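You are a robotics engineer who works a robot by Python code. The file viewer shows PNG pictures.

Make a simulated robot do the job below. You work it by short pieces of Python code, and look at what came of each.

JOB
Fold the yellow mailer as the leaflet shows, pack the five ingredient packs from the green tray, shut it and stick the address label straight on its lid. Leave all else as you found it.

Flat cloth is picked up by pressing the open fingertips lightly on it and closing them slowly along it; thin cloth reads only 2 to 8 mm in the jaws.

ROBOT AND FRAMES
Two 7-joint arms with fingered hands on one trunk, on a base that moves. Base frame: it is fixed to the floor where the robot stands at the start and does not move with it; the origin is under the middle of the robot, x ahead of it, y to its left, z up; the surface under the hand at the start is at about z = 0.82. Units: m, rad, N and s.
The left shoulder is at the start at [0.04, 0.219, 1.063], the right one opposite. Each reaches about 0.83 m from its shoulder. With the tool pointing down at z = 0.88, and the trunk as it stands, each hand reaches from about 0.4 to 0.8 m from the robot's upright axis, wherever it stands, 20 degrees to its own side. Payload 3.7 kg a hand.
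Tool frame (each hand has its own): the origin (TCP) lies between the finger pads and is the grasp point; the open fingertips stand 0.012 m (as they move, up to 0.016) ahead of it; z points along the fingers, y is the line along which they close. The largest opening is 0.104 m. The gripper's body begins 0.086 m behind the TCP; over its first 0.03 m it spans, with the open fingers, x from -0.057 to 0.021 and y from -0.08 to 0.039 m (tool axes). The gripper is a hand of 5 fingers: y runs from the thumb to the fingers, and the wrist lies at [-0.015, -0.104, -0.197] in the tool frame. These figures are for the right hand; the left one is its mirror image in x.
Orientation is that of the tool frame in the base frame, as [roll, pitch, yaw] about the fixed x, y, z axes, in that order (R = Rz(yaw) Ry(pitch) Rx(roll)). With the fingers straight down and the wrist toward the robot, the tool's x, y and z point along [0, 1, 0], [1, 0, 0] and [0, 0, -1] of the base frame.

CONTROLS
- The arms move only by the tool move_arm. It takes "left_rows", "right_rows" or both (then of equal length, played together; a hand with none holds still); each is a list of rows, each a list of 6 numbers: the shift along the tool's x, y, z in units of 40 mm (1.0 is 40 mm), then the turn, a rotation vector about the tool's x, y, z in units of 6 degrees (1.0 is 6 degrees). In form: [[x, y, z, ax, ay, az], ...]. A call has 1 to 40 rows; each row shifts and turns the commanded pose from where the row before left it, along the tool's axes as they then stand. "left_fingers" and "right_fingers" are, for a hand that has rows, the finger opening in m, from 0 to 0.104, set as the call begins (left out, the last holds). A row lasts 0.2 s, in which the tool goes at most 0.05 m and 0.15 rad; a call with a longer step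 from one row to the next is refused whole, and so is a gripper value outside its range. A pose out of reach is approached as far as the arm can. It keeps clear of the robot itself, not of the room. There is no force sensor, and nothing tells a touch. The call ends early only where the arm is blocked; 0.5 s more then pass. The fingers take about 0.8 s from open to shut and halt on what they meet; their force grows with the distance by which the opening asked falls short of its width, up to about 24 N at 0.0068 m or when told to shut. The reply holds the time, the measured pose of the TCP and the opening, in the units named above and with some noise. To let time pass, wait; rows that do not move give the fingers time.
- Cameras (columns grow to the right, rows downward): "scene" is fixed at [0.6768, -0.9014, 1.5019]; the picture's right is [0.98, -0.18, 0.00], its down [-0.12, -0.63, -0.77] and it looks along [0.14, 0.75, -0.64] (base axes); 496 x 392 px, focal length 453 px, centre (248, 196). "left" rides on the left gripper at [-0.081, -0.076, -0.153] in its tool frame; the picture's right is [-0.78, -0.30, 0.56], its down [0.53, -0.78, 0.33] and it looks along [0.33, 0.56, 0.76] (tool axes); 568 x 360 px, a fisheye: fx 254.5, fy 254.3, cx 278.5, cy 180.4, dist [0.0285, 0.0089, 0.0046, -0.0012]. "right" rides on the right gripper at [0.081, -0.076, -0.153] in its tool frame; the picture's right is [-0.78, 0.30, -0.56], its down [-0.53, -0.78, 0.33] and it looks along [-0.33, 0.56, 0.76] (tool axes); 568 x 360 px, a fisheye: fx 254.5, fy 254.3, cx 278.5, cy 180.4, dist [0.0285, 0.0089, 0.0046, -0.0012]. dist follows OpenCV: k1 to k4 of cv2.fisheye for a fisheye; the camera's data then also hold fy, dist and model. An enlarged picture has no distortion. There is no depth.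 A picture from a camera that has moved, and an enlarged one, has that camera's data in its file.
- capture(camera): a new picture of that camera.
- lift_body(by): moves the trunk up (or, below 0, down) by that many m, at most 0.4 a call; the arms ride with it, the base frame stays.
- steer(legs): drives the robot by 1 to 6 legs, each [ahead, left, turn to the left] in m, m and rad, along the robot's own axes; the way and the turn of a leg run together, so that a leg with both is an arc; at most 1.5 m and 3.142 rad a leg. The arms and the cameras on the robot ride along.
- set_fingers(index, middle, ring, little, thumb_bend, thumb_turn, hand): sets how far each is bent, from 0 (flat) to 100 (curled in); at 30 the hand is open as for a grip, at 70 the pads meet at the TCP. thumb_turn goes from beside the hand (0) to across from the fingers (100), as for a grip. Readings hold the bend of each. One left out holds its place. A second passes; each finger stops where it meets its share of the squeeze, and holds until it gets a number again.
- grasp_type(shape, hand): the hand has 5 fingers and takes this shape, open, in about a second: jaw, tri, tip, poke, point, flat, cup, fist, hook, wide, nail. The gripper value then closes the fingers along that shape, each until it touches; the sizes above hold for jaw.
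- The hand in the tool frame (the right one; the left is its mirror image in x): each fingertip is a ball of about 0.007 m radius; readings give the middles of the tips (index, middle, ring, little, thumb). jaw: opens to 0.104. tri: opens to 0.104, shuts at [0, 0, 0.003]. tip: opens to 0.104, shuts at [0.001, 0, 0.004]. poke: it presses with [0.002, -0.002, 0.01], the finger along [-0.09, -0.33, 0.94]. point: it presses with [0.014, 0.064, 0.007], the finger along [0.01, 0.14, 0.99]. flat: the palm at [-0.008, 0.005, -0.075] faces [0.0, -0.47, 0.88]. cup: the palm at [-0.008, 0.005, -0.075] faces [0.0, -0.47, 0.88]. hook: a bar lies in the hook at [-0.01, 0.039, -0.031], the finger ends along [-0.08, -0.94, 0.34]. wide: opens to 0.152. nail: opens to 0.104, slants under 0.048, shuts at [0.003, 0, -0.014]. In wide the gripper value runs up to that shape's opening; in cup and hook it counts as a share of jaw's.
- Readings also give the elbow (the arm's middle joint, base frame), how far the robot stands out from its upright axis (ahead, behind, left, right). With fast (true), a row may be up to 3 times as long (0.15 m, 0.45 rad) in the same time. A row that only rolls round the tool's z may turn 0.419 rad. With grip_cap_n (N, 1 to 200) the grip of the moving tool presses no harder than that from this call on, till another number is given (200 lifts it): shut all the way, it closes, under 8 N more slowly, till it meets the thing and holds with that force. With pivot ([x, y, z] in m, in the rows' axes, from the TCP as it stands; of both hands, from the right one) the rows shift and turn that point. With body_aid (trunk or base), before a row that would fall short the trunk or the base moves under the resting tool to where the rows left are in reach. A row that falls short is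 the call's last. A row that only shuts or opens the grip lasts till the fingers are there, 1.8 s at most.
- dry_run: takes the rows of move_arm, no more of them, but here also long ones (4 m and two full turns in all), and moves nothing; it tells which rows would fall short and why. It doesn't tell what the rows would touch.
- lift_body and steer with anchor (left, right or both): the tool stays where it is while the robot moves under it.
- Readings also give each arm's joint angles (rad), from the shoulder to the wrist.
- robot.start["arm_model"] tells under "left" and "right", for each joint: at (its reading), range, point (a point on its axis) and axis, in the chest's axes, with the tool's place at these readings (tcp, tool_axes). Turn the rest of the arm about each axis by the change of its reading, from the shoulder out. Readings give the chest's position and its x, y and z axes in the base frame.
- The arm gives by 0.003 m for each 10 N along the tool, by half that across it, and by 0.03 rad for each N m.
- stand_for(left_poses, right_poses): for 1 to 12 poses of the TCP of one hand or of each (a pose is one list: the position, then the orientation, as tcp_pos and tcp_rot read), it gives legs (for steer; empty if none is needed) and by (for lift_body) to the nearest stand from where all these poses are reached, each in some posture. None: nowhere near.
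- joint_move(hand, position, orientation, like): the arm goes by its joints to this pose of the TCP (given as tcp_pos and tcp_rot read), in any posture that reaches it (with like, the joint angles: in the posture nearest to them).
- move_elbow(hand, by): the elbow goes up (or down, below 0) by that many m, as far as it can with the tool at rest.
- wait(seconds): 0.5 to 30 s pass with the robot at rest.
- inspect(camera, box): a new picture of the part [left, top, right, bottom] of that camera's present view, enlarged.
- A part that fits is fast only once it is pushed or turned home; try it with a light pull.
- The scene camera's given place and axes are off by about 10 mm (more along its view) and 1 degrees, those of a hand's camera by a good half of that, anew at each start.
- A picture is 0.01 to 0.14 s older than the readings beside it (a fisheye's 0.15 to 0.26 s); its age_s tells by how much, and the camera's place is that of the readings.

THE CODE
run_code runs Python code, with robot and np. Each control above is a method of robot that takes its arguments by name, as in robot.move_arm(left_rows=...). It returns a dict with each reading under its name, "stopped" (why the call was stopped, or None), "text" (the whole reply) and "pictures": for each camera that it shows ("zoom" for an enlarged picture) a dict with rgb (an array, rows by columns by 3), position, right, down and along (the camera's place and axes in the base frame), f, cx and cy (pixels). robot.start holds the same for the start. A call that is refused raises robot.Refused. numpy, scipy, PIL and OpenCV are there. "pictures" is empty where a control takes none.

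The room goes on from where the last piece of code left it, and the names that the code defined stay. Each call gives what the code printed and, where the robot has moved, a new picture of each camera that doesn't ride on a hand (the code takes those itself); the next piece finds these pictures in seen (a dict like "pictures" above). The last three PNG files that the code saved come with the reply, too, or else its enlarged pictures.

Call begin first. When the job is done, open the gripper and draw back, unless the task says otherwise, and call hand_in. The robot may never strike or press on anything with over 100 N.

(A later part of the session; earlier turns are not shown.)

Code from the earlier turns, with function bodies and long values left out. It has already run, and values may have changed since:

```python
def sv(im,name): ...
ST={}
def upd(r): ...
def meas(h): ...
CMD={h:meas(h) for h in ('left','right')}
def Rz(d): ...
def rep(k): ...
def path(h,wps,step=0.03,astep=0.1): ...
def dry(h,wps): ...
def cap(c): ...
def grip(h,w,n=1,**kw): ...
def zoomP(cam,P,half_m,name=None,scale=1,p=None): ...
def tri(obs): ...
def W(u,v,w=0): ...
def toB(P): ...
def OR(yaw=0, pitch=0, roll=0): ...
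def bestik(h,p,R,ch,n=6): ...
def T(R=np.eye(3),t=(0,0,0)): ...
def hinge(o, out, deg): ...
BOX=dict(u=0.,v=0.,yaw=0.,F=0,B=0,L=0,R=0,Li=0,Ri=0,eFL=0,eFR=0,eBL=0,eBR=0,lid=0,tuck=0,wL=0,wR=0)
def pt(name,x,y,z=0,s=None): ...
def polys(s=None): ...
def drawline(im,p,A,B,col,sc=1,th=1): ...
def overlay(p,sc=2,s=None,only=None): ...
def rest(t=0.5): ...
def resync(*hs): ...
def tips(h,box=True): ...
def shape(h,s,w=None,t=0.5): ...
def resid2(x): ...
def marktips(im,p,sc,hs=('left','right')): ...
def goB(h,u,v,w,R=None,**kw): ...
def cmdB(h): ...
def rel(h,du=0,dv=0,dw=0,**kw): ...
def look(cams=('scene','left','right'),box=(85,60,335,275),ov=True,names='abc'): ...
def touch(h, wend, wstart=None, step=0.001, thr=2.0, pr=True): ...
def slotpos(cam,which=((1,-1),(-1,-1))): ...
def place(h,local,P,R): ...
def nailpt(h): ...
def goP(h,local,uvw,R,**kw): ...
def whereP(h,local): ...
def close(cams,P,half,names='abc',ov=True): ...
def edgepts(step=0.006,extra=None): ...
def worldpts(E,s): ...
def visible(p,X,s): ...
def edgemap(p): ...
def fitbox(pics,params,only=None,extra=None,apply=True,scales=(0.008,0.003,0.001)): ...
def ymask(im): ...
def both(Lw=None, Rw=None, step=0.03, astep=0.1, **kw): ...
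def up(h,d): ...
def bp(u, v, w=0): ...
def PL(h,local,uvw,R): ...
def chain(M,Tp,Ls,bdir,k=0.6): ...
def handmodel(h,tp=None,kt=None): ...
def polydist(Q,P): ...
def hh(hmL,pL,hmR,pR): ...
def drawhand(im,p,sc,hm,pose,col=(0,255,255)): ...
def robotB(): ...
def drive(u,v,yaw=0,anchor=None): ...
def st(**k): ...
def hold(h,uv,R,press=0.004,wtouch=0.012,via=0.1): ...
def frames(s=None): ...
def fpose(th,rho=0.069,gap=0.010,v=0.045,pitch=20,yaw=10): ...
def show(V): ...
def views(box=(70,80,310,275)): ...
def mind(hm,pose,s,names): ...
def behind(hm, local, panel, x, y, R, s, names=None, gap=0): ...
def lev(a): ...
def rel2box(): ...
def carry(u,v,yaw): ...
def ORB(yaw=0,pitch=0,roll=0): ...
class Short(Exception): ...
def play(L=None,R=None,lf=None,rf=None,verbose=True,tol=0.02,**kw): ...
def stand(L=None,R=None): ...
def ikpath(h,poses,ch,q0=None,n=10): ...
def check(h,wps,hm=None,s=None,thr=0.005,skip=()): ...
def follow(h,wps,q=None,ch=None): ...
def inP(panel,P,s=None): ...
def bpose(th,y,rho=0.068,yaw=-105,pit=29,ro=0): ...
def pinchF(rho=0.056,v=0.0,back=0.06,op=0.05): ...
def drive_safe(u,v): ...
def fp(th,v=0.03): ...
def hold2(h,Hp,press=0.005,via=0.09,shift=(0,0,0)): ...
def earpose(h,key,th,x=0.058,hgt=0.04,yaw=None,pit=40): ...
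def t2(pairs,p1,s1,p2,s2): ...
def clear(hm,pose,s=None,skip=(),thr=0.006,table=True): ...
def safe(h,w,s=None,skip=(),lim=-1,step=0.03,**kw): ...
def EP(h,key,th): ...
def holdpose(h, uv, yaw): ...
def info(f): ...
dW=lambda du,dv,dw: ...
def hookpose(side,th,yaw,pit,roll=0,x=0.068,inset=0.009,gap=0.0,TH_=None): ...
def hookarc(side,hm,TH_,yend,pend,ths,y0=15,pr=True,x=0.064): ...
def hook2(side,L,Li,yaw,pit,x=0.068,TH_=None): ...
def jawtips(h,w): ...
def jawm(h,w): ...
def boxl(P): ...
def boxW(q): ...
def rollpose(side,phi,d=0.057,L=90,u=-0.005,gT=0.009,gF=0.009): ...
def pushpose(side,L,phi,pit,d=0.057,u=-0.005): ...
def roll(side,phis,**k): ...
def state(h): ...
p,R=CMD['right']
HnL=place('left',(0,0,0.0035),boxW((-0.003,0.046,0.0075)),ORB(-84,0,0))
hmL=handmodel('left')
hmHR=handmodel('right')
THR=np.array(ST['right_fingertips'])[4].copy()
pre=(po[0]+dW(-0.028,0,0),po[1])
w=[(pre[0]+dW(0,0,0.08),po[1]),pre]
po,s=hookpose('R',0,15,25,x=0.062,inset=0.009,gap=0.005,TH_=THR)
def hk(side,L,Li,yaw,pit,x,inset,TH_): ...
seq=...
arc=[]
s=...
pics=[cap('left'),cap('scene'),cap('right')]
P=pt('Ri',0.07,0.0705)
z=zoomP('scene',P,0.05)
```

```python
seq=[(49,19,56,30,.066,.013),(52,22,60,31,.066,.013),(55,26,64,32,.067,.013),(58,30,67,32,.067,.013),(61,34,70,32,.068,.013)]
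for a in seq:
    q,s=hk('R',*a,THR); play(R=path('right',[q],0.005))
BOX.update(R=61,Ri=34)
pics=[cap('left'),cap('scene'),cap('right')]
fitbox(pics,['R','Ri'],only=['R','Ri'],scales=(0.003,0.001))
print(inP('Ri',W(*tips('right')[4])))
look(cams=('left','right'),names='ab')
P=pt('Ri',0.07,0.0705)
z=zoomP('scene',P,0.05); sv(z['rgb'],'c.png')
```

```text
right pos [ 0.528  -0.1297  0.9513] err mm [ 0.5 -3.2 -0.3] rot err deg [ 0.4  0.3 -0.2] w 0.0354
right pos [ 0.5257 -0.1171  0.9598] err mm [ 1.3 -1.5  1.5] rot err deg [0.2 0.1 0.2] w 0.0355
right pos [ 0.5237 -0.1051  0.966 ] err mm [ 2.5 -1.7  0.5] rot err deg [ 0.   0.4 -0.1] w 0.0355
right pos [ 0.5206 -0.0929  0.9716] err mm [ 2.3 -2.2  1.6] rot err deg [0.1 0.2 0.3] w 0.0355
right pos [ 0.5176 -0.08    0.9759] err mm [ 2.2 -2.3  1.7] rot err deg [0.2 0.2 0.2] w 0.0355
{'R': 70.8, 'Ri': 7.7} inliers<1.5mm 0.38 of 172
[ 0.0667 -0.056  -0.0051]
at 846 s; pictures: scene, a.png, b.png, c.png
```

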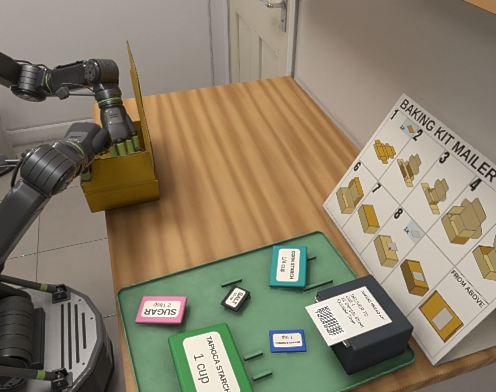

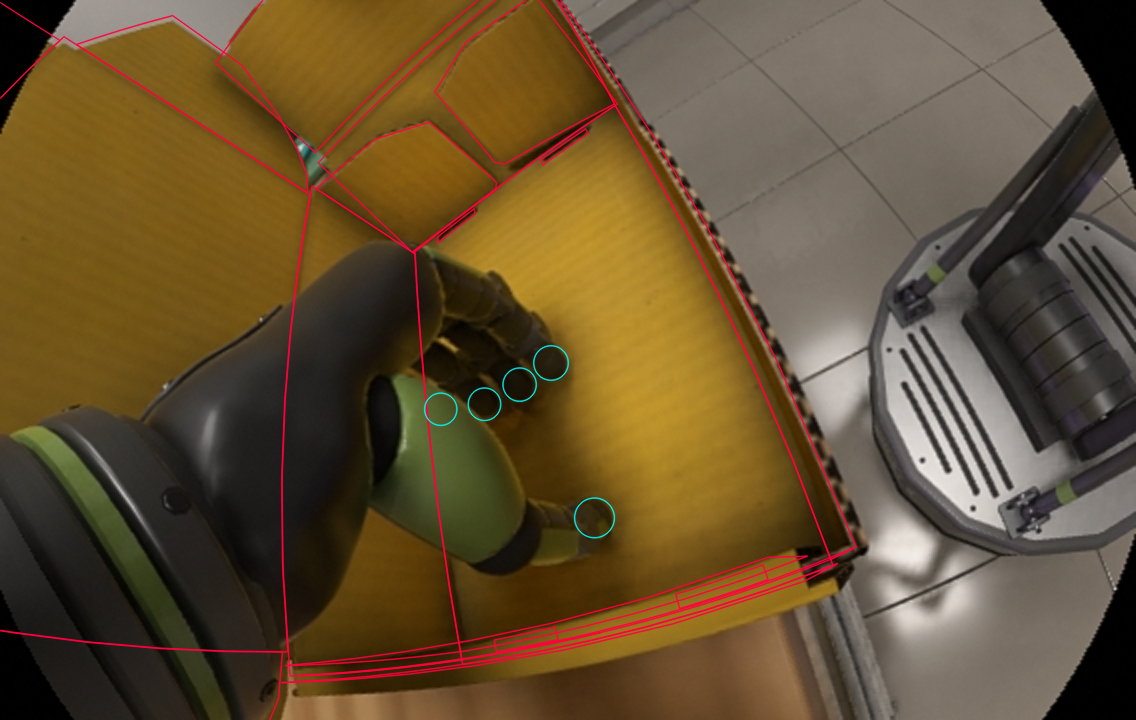

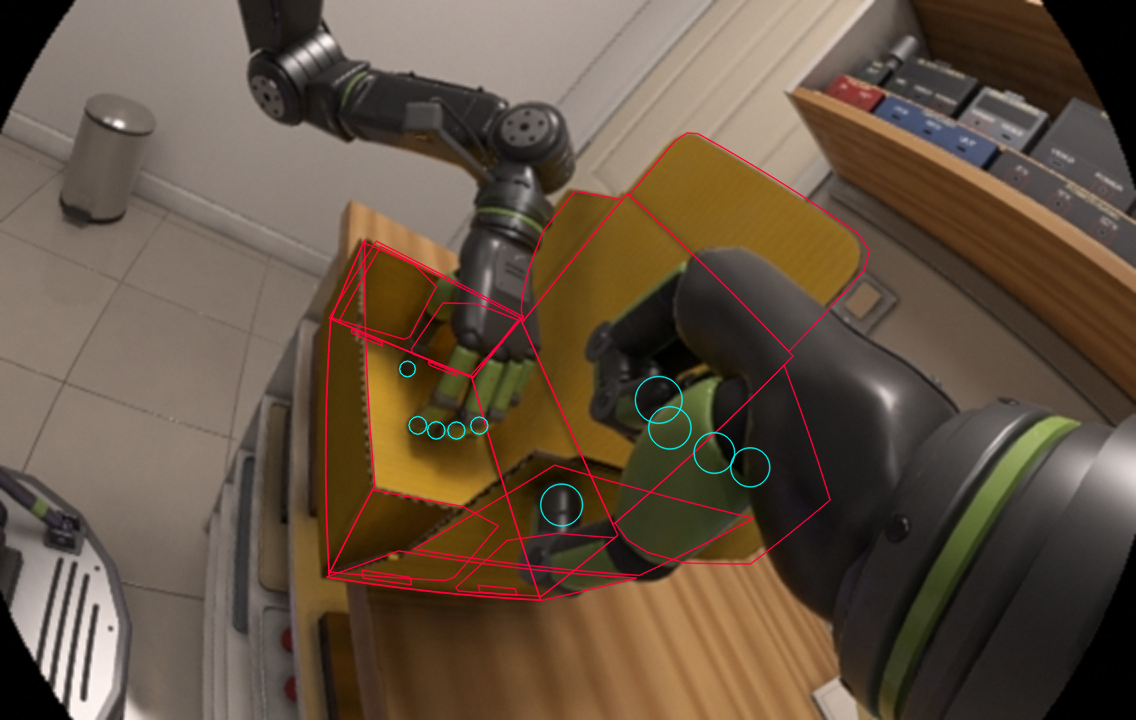

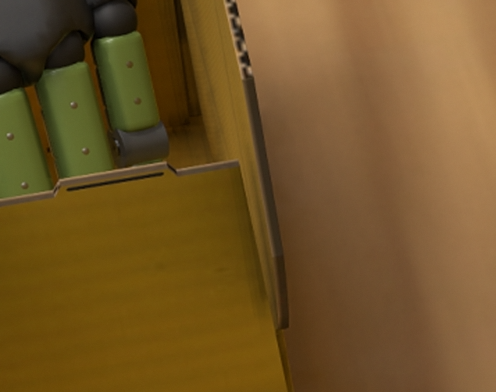

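```python
seq=[(68,34,70,32),(74,38,70,32),(80,42,70,30),(85,47,70,28),(88,53,70,25),(89,60,70,20),(89,68,70,15),(89,76,70,10),(89,82,70,10)]
ws=[]
for a in seq:
    po,s=hook2('R',*a,TH_=THR); ws.append(po); c=clear(hmHR,po,s,thr=0.003); c.pop('thumb3-Ri',0)
    print(a,c,hh(hmL,meas('left'),hmHR,po)[0],end='; ')
print(dry('right',ws)[:100])
play(R=path('right',ws,0.006)); rest(1.0)
BOX.update(R=90,Ri=80)
look(cams=('left','right'),names='ab')
back=[hook2('R',*a,TH_=THR)[0] for a in [(86,70,70,15),(80,60,70,22),(72,52,70,28),(64,44,70,32),(56,36,70,32),(48,28,70,32),(42,20,70,32)]]
play(R=path('right',back,0.01))
rel('right',dv=-0.09,dw=0.05)
shape('right','jaw',0.104,1.0)
BOX.update(R=65,Ri=48)
pics=[cap('left'),cap('scene'),cap('right')]
fitbox(pics,['R','Ri'],only=['R','Ri'],scales=(0.005,0.002,0.001))
fitbox(pics,['u','v','yaw'],scales=(0.002,0.001))
look(cams=('right',),names='c')
```

```text
(68, 34, 70, 32) {} 145; (74, 38, 70, 32) {} 131; (80, 42, 70, 30) {} 113; (85, 47, 70, 28) {} 96; (88, 53, 70, 25) {} 80; (89, 60, 70, 20) {} 64; (89, 68, 70, 15) {} 49; (89, 76, 70, 10) {} 35; (89, 82, 70, 10) {} 28; every row is in reach
right fingertips at the last pose, as now bent (base frame): [[0.497, 0.017, 0
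right pos [0.5056 0.0318 0.922 ] err mm [ 1.  -1.7  0.6] rot err deg [0.1 0.4 0.4] w 0.0353
right pos [ 0.5233 -0.1402  0.9435] err mm [ 2.1 -2.1  0.2] rot err deg [ 0.3  0.2 -0.1] w 0.0353
right pos [ 0.5335 -0.2286  0.9912] err mm [ 2.3 -1.1 -2.1] rot err deg [ 0.3  0.2 -0.1] w 0.0353
{'R': 64.9, 'Ri': 47.5} inliers<1.5mm 0.15 of 175
{'u': -0.1074, 'v': 0.0313, 'yaw': -0.8} inliers<1.5mm 0.27 of 964
at 864 s; pictures: scene, a.png, b.png, c.png
```

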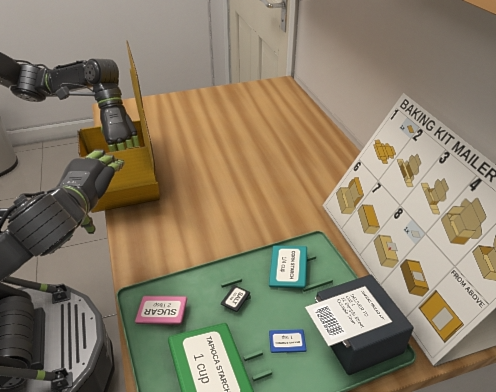

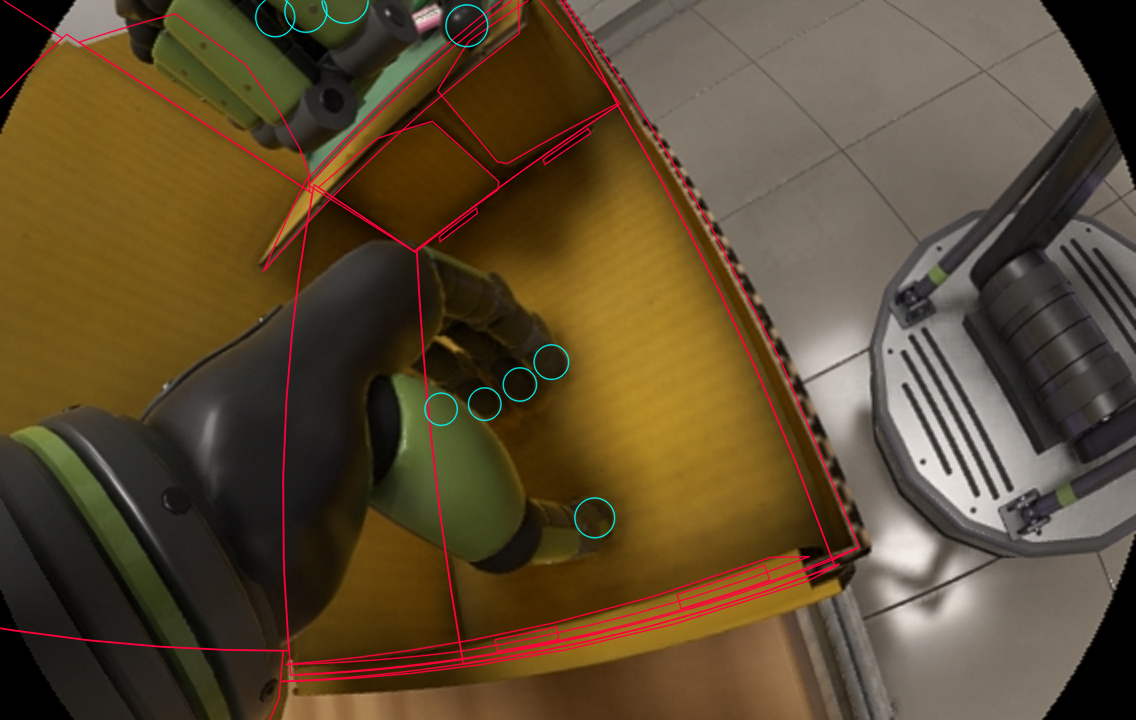

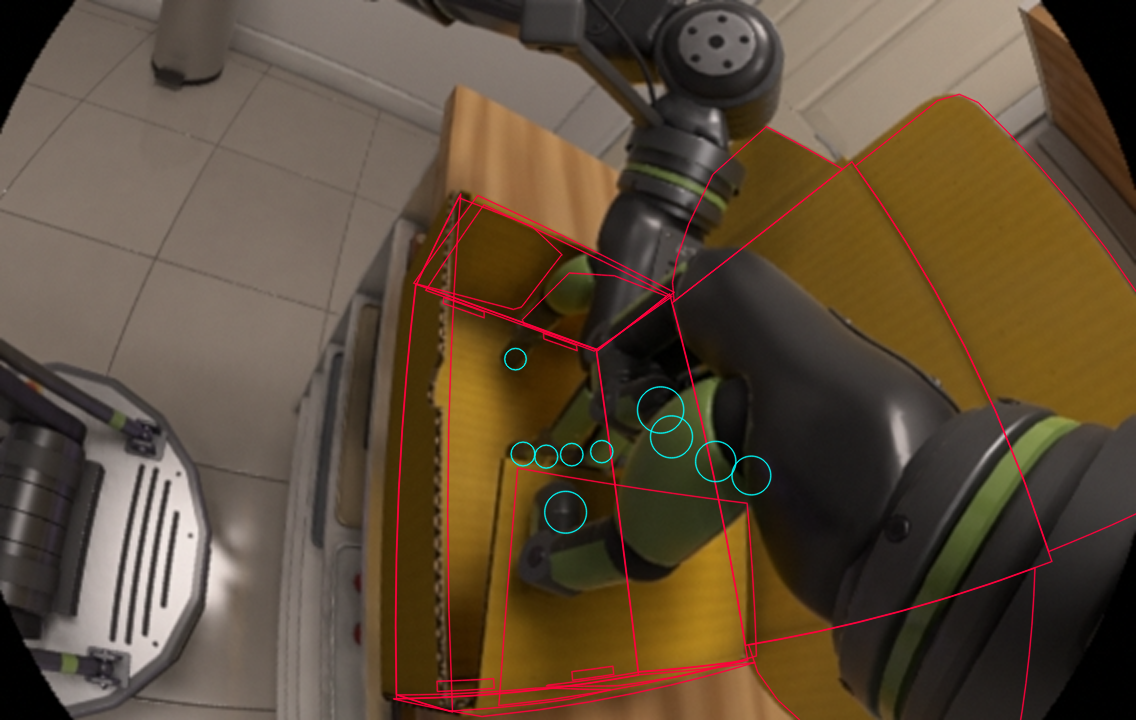

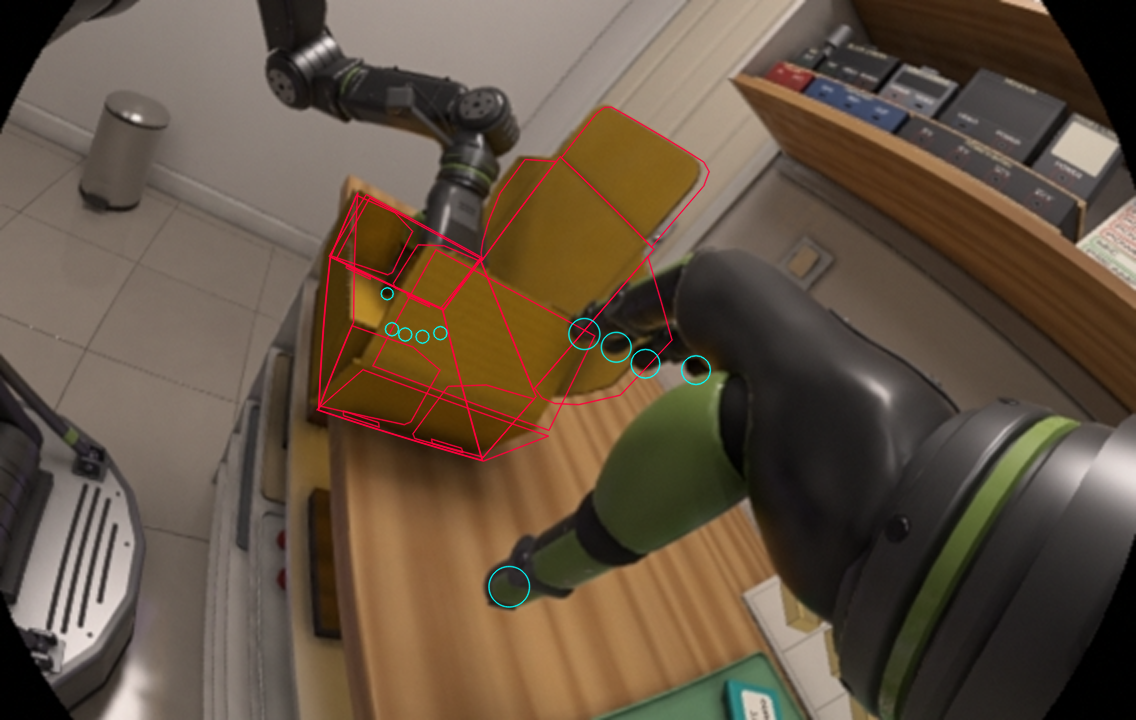

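```python
BOX.update(u=-0.1085,v=0.0355,yaw=-0.8,R=68,Ri=44)
po,s=pushpose('R',50,36,55)
ws=[pushpose('R',*a)[0] for a in [(58,42,55),(65,48,55),(75,53,55),(85,60,55),(89,68,55)]]
rp=[rollpose('R',phi)[0] for phi in range(70,181,10)]
print(dry('right',[po]+ws+rp)[:100])
for phi in range(70,181,20):
    q,w_,pit,s=rollpose('R',phi); print(phi,hh(hmL,meas('left'),jawm('right',w_),q)[0],clear(hmL,meas('left'),s,thr=0.008,skip=('base',),table=False),end='; ')
safe('right',[(po[0]+dW(0,-0.03,0.03),po[1]),po])
play(R=path('right',ws,0.008))
roll('R',[74,82,90,98,106,114,122])
BOX.update(R=90,Ri=122)
look(cams=('left',),names='a')
roll('R',[130,138,146,154,160,166],d=0.056)
BOX.update(R=90,Ri=166)
look(cams=('left','right'),names='bc')
```

```text
every row is in reach
right fingertips at the last pose, as now bent (base frame): [[0.545, -0.006, 
70 68 {}; 90 53 {}; 110 44 {}; 130 41 {}; 150 45 {}; 170 49 {}; right pos [ 0.5672 -0.1658  0.9005] err mm [ 1.6 -1.  -1.3] rot err deg [0.3 0.4 0.1] w 0.0975
right pos [ 0.5546 -0.0477  0.8951] err mm [ 0.6 -1.5 -0. ] rot err deg [ 0.4  0.4 -0.1] w 0.0957
74 w 0.0919/0.0900 err [ 1.2 -1.7 -0.1] thumb [-0.0043 -0.1305  0.0272] mid [ 0.0077 -0.0656  0.1124]
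82 w 0.0878/0.0861 err [ 0.6 -2.2  1.7] thumb [-0.0045 -0.131   0.0285] mid [ 0.0066 -0.0637  0.1062]
90 w 0.0833/0.0827 err [ 0.8 -2.5  1.1] thumb [-0.0051 -0.13    0.0294] mid [ 0.0065 -0.0615  0.097 ]
98 w 0.0784/0.0771 err [ 0.9 -1.8  0.5] thumb [-0.0043 -0.1283  0.0282] mid [ 0.0065 -0.0606  0.0876]
106 w 0.0730/0.0689 err [ 0.9 -1.8 -0.3] thumb [-0.0043 -0.1283  0.0282] mid [ 0.0068 -0.0614  0.0772]
114 w 0.0672/0.0673 err [ 1.6 -1.1  1. ] thumb [-0.0037 -0.129   0.0286] mid [ 0.0081 -0.0613  0.0729]
122 w 0.0610/0.0591 err [ 1.2 -1.3  0.4] thumb [-0.0042 -0.1277  0.0292] mid [ 0.0072 -0.0638  0.064 ]
130 w 0.0536/0.0503 err [ 1.6 -1.5  1.4] thumb [-0.0029 -0.1294  0.0288] mid [ 0.0076 -0.0695  0.0573]
138 w 0.0469/0.0464 err [ 0.6 -0.9  0.4] thumb [-0.0037 -0.1285  0.0301] mid [ 0.0062 -0.0719  0.0504]
146 w 0.0400/0.0401 err [ 0.7 -2.1  0. ] thumb [-0.0044 -0.129   0.0297] mid [ 0.0062 -0.0783  0.0431]
154 w 0.0327/0.0297 err [ 0.3 -3.6  1.4] thumb [-0.0054 -0.1284  0.0311] mid [ 0.0062 -0.0888  0.0395]
160 w 0.0272/0.0284 err [ 1.4 -2.5  0.2] thumb [-0.0035 -0.1281  0.0312] mid [ 0.0077 -0.0913  0.0356]
166 w 0.0215/0.0241 err [ 0.7 -0.9  1.7] thumb [-0.0049 -0.1277  0.0307] mid [ 0.0068 -0.0928  0.035 ]
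at 884 s; pictures: scene, a.png, b.png, c.png
```

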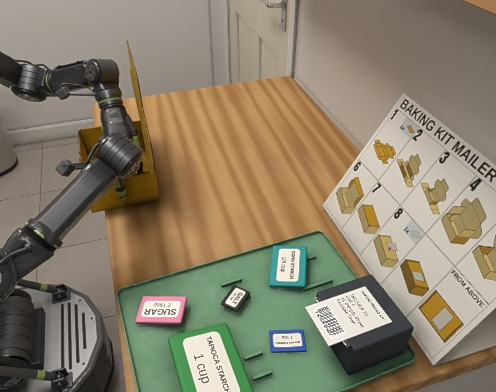

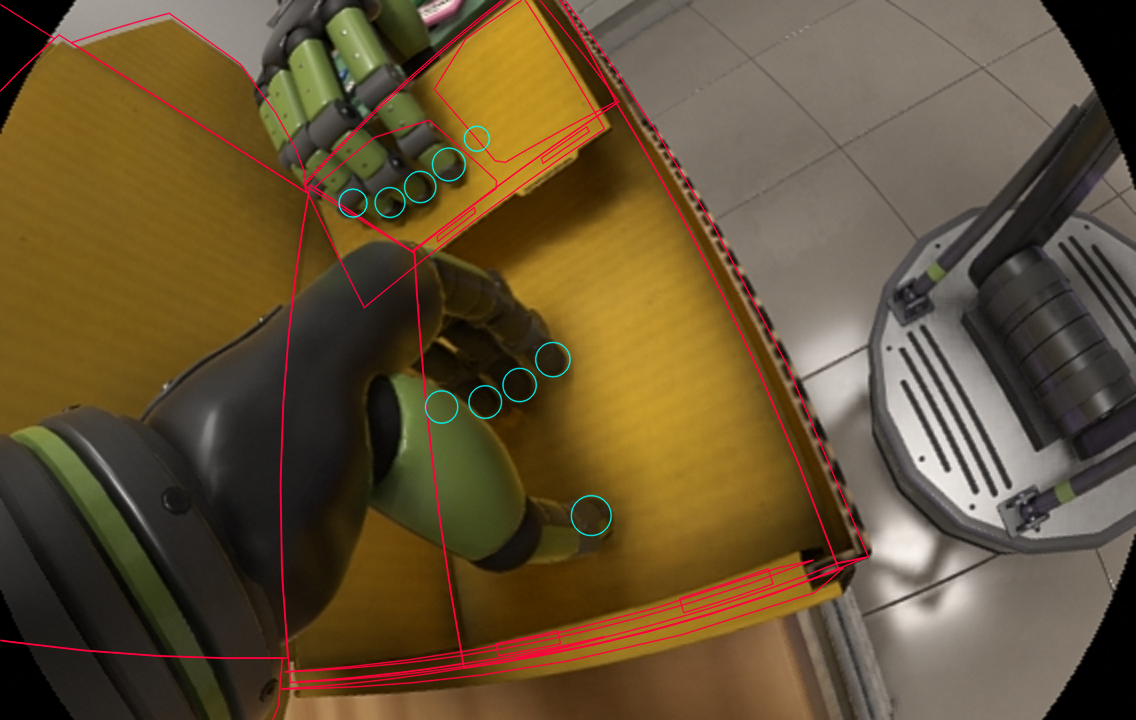

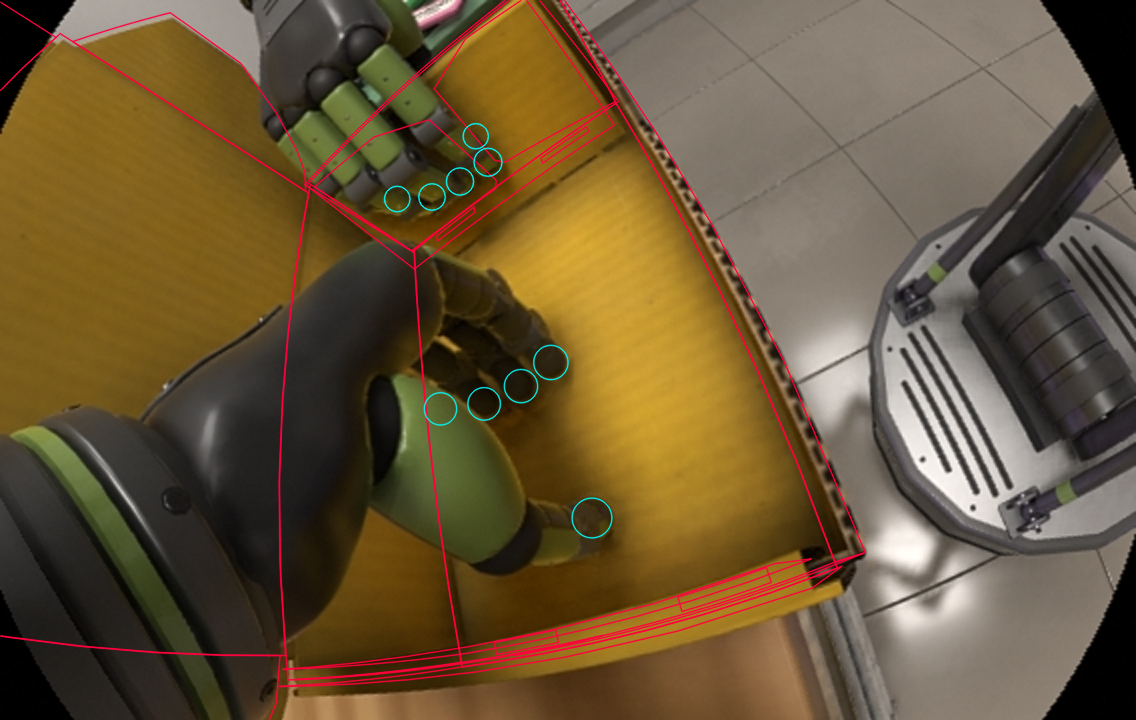

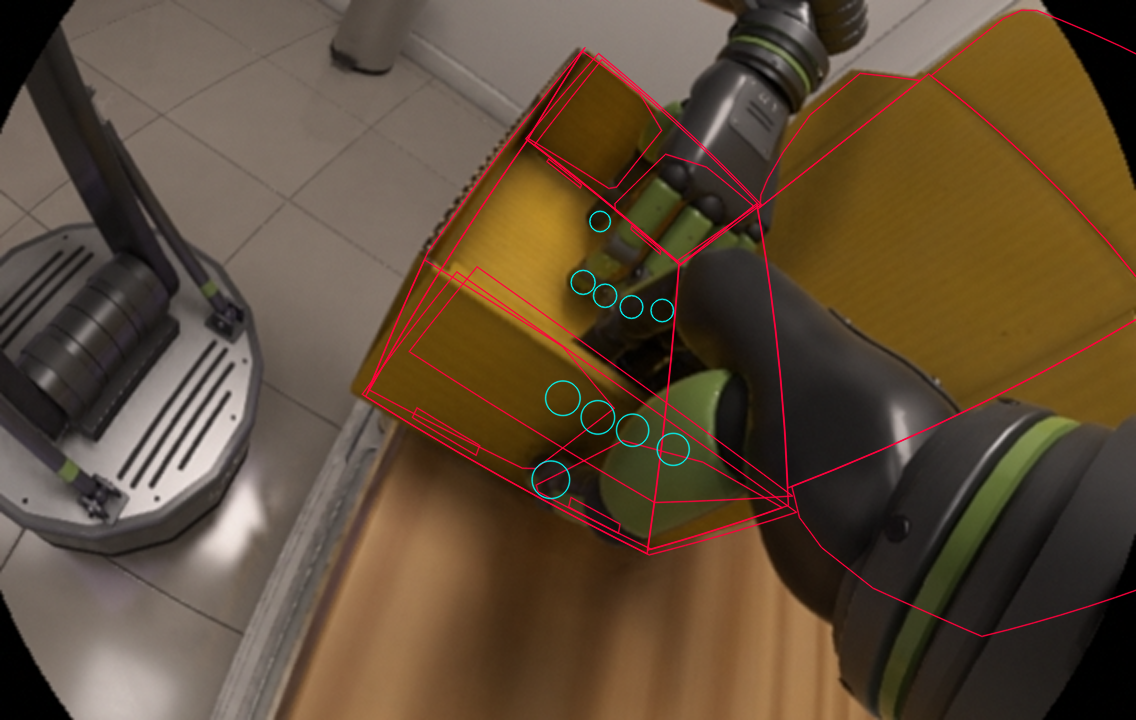

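```python
roll('R',[172,178],d=0.056)
grip('right',0.0,2); rest(0.5); state('right')
tl=np.array(ST['right_fingertips'])[4].copy(); Pt=CMD['right'][0]+CMD['right'][1]@tl
for pit in [4,7,10,13]:
    po=place('right',tl,Pt,ORB(90,pit,0))
    play(R=path('right',[po],0.008),verbose=False); rest(0.5); state('right')
z=zoomP('left',boxW((-0.045,-0.10,0.003)),0.05); sv(z['rgb'],'a.png')
```

```text
172 w 0.0158/0.0207 err [0.2 2.  3.5] thumb [-0.0056 -0.1265  0.0327] mid [ 0.0058 -0.0928  0.0338]
178 w 0.0100/0.0203 err [-0.6  4.7  4.5] thumb [-0.0049 -0.1272  0.0332] mid [ 0.0054 -0.0936  0.0338]
w 0.0204 err [-0.4  3.8  3.9] thumb [-0.0048 -0.1282  0.0327] mid [ 0.0055 -0.0945  0.0331]
w 0.0203 err [-0.5  3.5  3. ] thumb [-0.0049 -0.1284  0.0319] mid [ 0.0054 -0.0948  0.0337]
w 0.0195 err [-0.4  2.4  3.7] thumb [-0.0048 -0.1284  0.0322] mid [ 0.0054 -0.0961  0.0362]
w 0.0197 err [0.1 2.  1.3] thumb [-0.0039 -0.1277  0.0305] mid [ 0.0074 -0.0976  0.0342]
w 0.0161 err [-0.3  2.1  0.8] thumb [-0.0051 -0.1275  0.0306] mid [ 0.0051 -0.0988  0.0349]
at 892 s; pictures: scene, a.png
```

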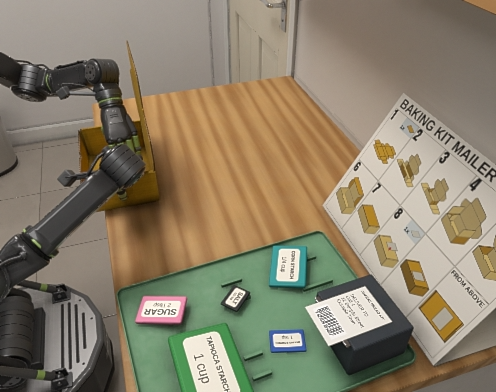

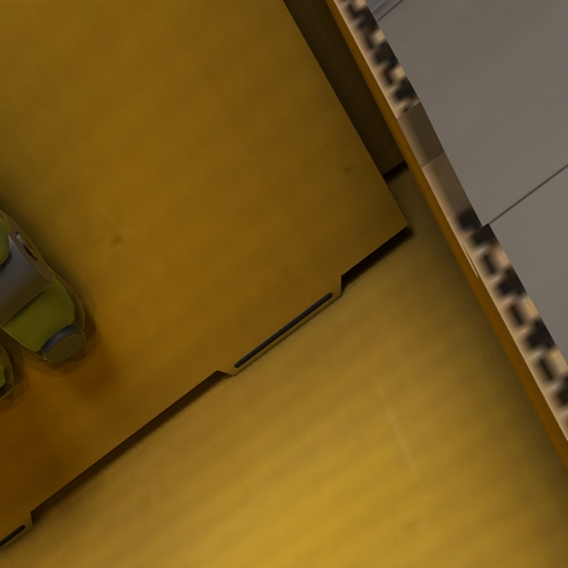

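```python
for pit in [16,19,22]:
    po=place('right',tl,Pt,ORB(90,pit,0))
    play(R=path('right',[po],0.008),verbose=False); rest(0.5); state('right')
    if ST['right_grip_width']<0.0098: break
z=zoomP('left',boxW((-0.045,-0.10,0.003)),0.05); sv(z['rgb'],'a.png')
```

```text
w 0.0153 err [0.6 0.6 1.4] thumb [-0.0044 -0.1273  0.0314] mid [ 0.0064 -0.1028  0.0386]
w 0.0139 err [-0.9 -0.   0. ] thumb [-0.0061 -0.126   0.0302] mid [ 0.0053 -0.1055  0.0381]
w 0.0136 err [ 0.4 -0.6 -1.6] thumb [-0.0047 -0.1265  0.03  ] mid [ 0.0062 -0.1077  0.038 ]
at 896 s; pictures: scene, a.png
```

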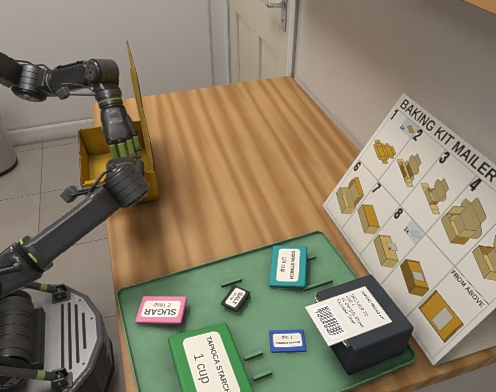

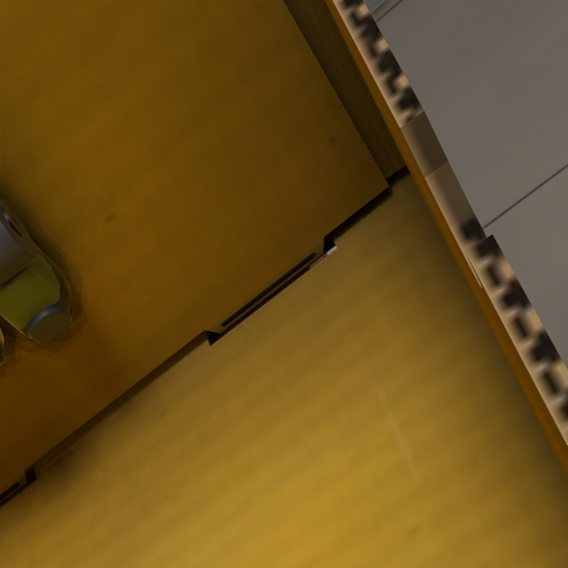

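```python
for pit in [17,12,7,3,-1]:
    po=place('right',tl,Pt,ORB(90,pit,0))
    play(R=path('right',[po],0.008),verbose=False); rest(0.5); state('right')
z=zoomP('left',boxW((-0.045,-0.10,0.003)),0.05); sv(z['rgb'],'a.png')
grip('right',0.02,2); rest(0.7); state('right')
grip('right',0.04,2); rest(1.0); state('right')
z=zoomP('left',boxW((-0.045,-0.10,0.003)),0.05); sv(z['rgb'],'b.png')
z=zoomP('right',boxW((-0.06,-0.118,0.06)),0.05); sv(z['rgb'],'c.png')
```

```text
w 0.0121 err [ 0.1 -1.4 -0.8] thumb [-0.006  -0.1267  0.0306] mid [ 0.0046 -0.1077  0.0364]
w 0.0118 err [-0.  -1.5  0.2] thumb [-0.0062 -0.1266  0.0309] mid [ 0.0045 -0.1073  0.0352]
w 0.0097 err [ 1.6 -1.2  1.9] thumb [-0.0045 -0.1263  0.032 ] mid [ 0.0065 -0.108   0.0349]
w 0.0084 err [-0.7 -1.3  3. ] thumb [-0.0053 -0.1273  0.0312] mid [ 0.0059 -0.1083  0.035 ]
w 0.0084 err [-0.7 -1.4  4. ] thumb [-0.0056 -0.1273  0.0321] mid [ 0.006  -0.1083  0.0342]
w 0.0197 err [ 1.4 -1.3 -0.9] thumb [-0.0031 -0.1344  0.0279] mid [ 0.0072 -0.1011  0.026 ]
w 0.0398 err [ 1.4 -1.2 -1. ] thumb [-0.004  -0.1455  0.0274] mid [ 0.0072 -0.091   0.0255]
at 905 s; pictures: scene, a.png, b.png, c.png
```

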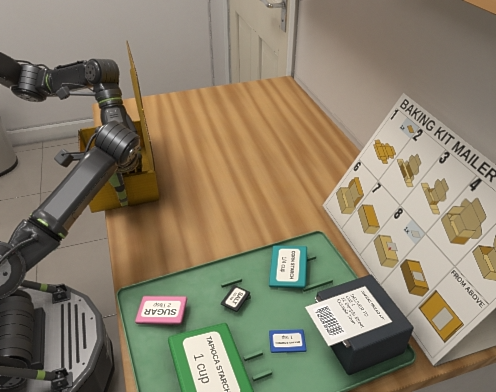

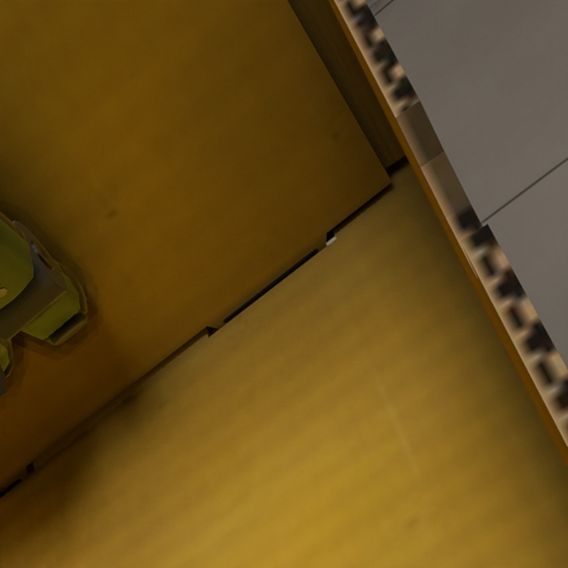

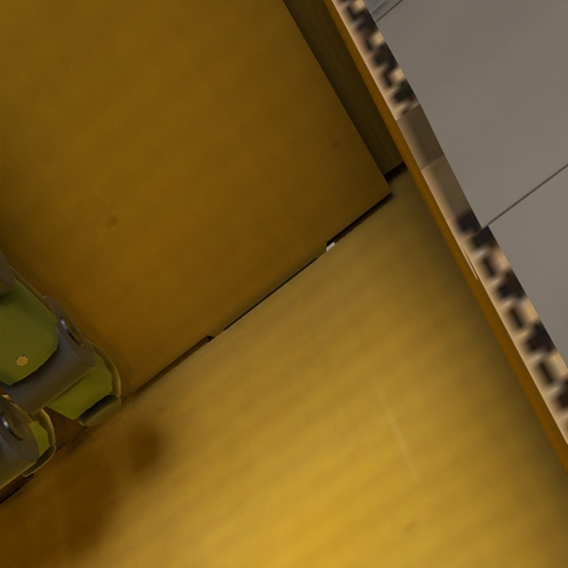

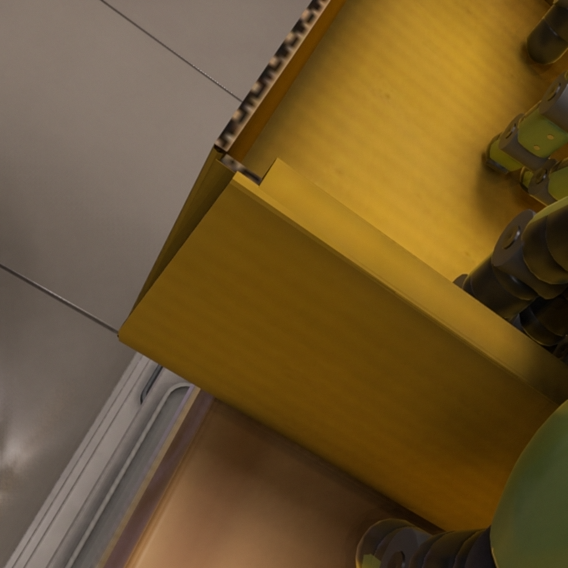

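```python
BOX.update(R=90,Ri=180,v=0.0352)
rel('left',dw=0.02)
safe('left',[up('left',0.12)],lim=-2)
p,R=CMD['left']; safe('left',[(p+dW(-0.05,0.16,0.03),ORB(-50,15,0))])
po=place('right',(0,0,0.0035),boxW((-0.005,-0.1178,0.04)),ORB(90,0,0))
play(R=path('right',[po],0.01))
grip('right',0.0,2,grip_cap_n=15); rest(0.5); state('right')
p,R=CMD['right']
w=[(p+dW(0.055,0,0.0),R)]
print(dry('right',w)[:200])
```

```text
left pos [0.5404 0.1042 0.8446] err mm [-1.1 -0.2 -0.2] rot err deg [-0.2  0.   0.3] w 0.0476
left pos [0.5411 0.1065 0.9652] err mm [-0.4  2.1  0.4] rot err deg [-0.3 -0.   0.3] w 0.0498
left pos [0.4726 0.26   0.9952] err mm [-1.5  2.1  0.4] rot err deg [-0.2 -0.2  0.3] w 0.0498
right pos [ 0.5551 -0.0585  0.868 ] err mm [-0.  -0.5  1.7] rot err deg [-0.1  0.2  0.1] w 0.0398
w 0.0073 err [ 0.3 -1.5 -0.9] thumb [-0.0054 -0.1312  0.0404] mid [ 0.0056 -0.1121  0.0395]
every row is in reach
right fingertips at the last pose, as now bent (base frame): [[0.604, -0.046, 0.863], [0.621, -0.045, 0.863], [0.637, -0.045, 0.866], [0.653, -0.044, 0.879], [0.611, -0.065, 0.86
at 914 s; pictures: scene
```

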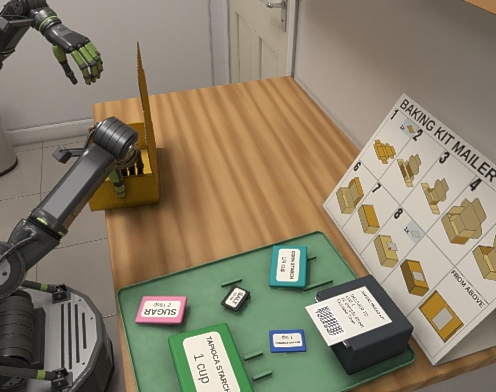

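```python
BOX.update(yaw=-7,u=-0.095,v=0.031)
pics=[cap('left'),cap('scene')]
fitbox(pics,['u','v','yaw'],scales=(0.008,0.003,0.001))
p,R=CMD['right']
dy=-BOX['yaw']
Rn=Rz(np.radians(dy))@R
w=[(p+dW(0.05,0,0.001),Rn)]
print(dry('right',w)[:200])
look(cams=('left','scene'),names='ab')
```

```text
{'u': -0.0958, 'v': 0.0286, 'yaw': -6.3} inliers<1.5mm 0.25 of 616
every row is in reach
right fingertips at the last pose, as now bent (base frame): [[0.599, -0.046, 0.864], [0.616, -0.046, 0.864], [0.632, -0.045, 0.867], [0.648, -0.045, 0.88], [0.606, -0.066, 0.865
at 914 s; pictures: scene, a.png, b.png
```

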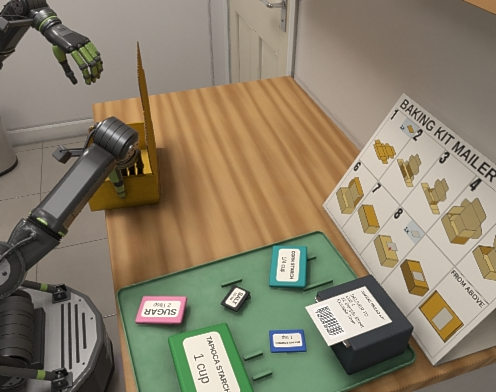

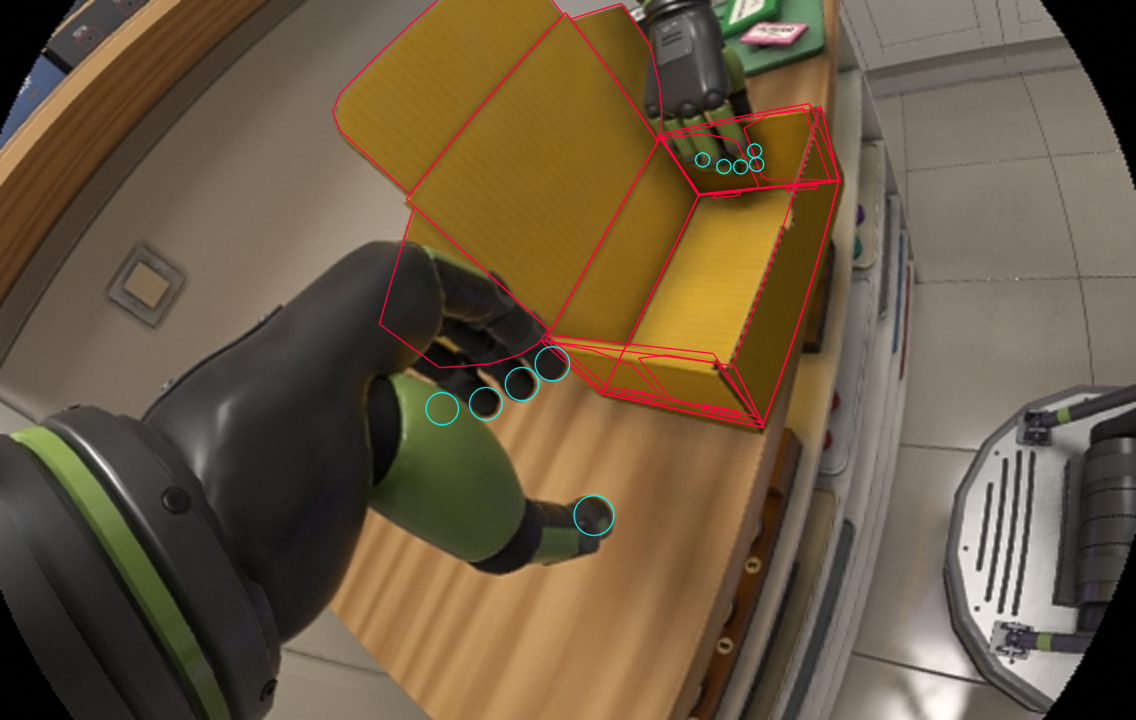

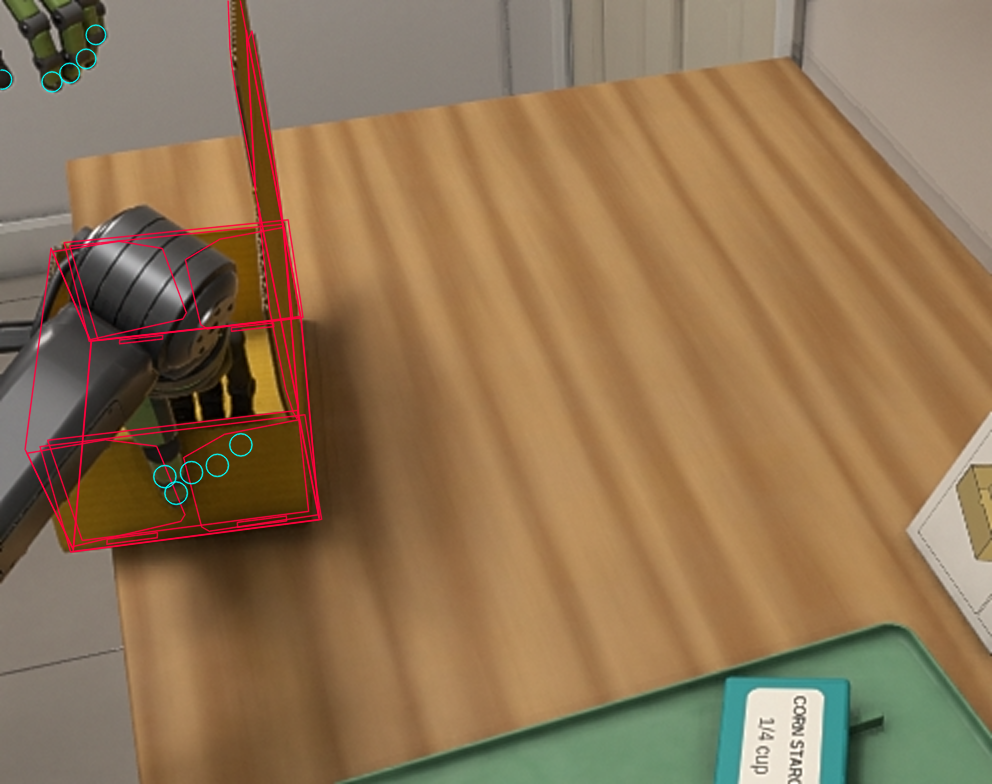

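```python
print(Rz(90).round(2))
p,R=CMD['right']
Rn=Rz(6.3)@R
w=[(p+dW(0.055,0,0.001),Rn)]
print(dry('right',w)[:200])
play(R=path('right',w,0.008,0.03))
grip('right',0.04,2,grip_cap_n=200); rest(0.5)
BOX.update(u=-0.054,v=0.03,yaw=0)
pics=[cap('left'),cap('scene'),cap('right')]
fitbox(pics,['u','v','yaw'],scales=(0.008,0.003,0.001))
safe('right',[up('right',0.10)],lim=-2)
p,R=CMD['right']
safe('right',[(p+dW(-0.03,-0.2,0.02),ORB(30,10,0))])
pics=[cap('left'),cap('scene'),cap('right')]
fitbox(pics,['u','v','yaw','B'],scales=(0.003,0.001))
look()
```

```text
[[ 0. -1.  0.]
 [ 1.  0.  0.]
 [ 0.  0.  1.]]
every row is in reach
right fingertips at the last pose, as now bent (base frame): [[0.603, -0.047, 0.864], [0.62, -0.044, 0.864], [0.636, -0.042, 0.867], [0.652, -0.039, 0.88], [0.612, -0.065, 0.865]
right pos [ 0.61   -0.0535  0.8674] err mm [ 0.2 -1.6  0.1] rot err deg [0.2 0.2 0.2] w 0.0074
{'u': -0.0546, 'v': 0.0311, 'yaw': 0.6} inliers<1.5mm 0.27 of 920
right pos [ 0.611  -0.0536  0.9664] err mm [ 1.2 -1.7 -0.9] rot err deg [0.2 0.2 0.1] w 0.041
right pos [ 0.6035 -0.2555  0.9865] err mm [ 1.3 -1.5 -0.8] rot err deg [0.1 0.2 0.3] w 0.041
{'u': -0.0544, 'v': 0.0307, 'yaw': 0.7, 'B': 91.7} inliers<1.5mm 0.33 of 839
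at 923 s; pictures: scene, a.png, b.png, c.png
```

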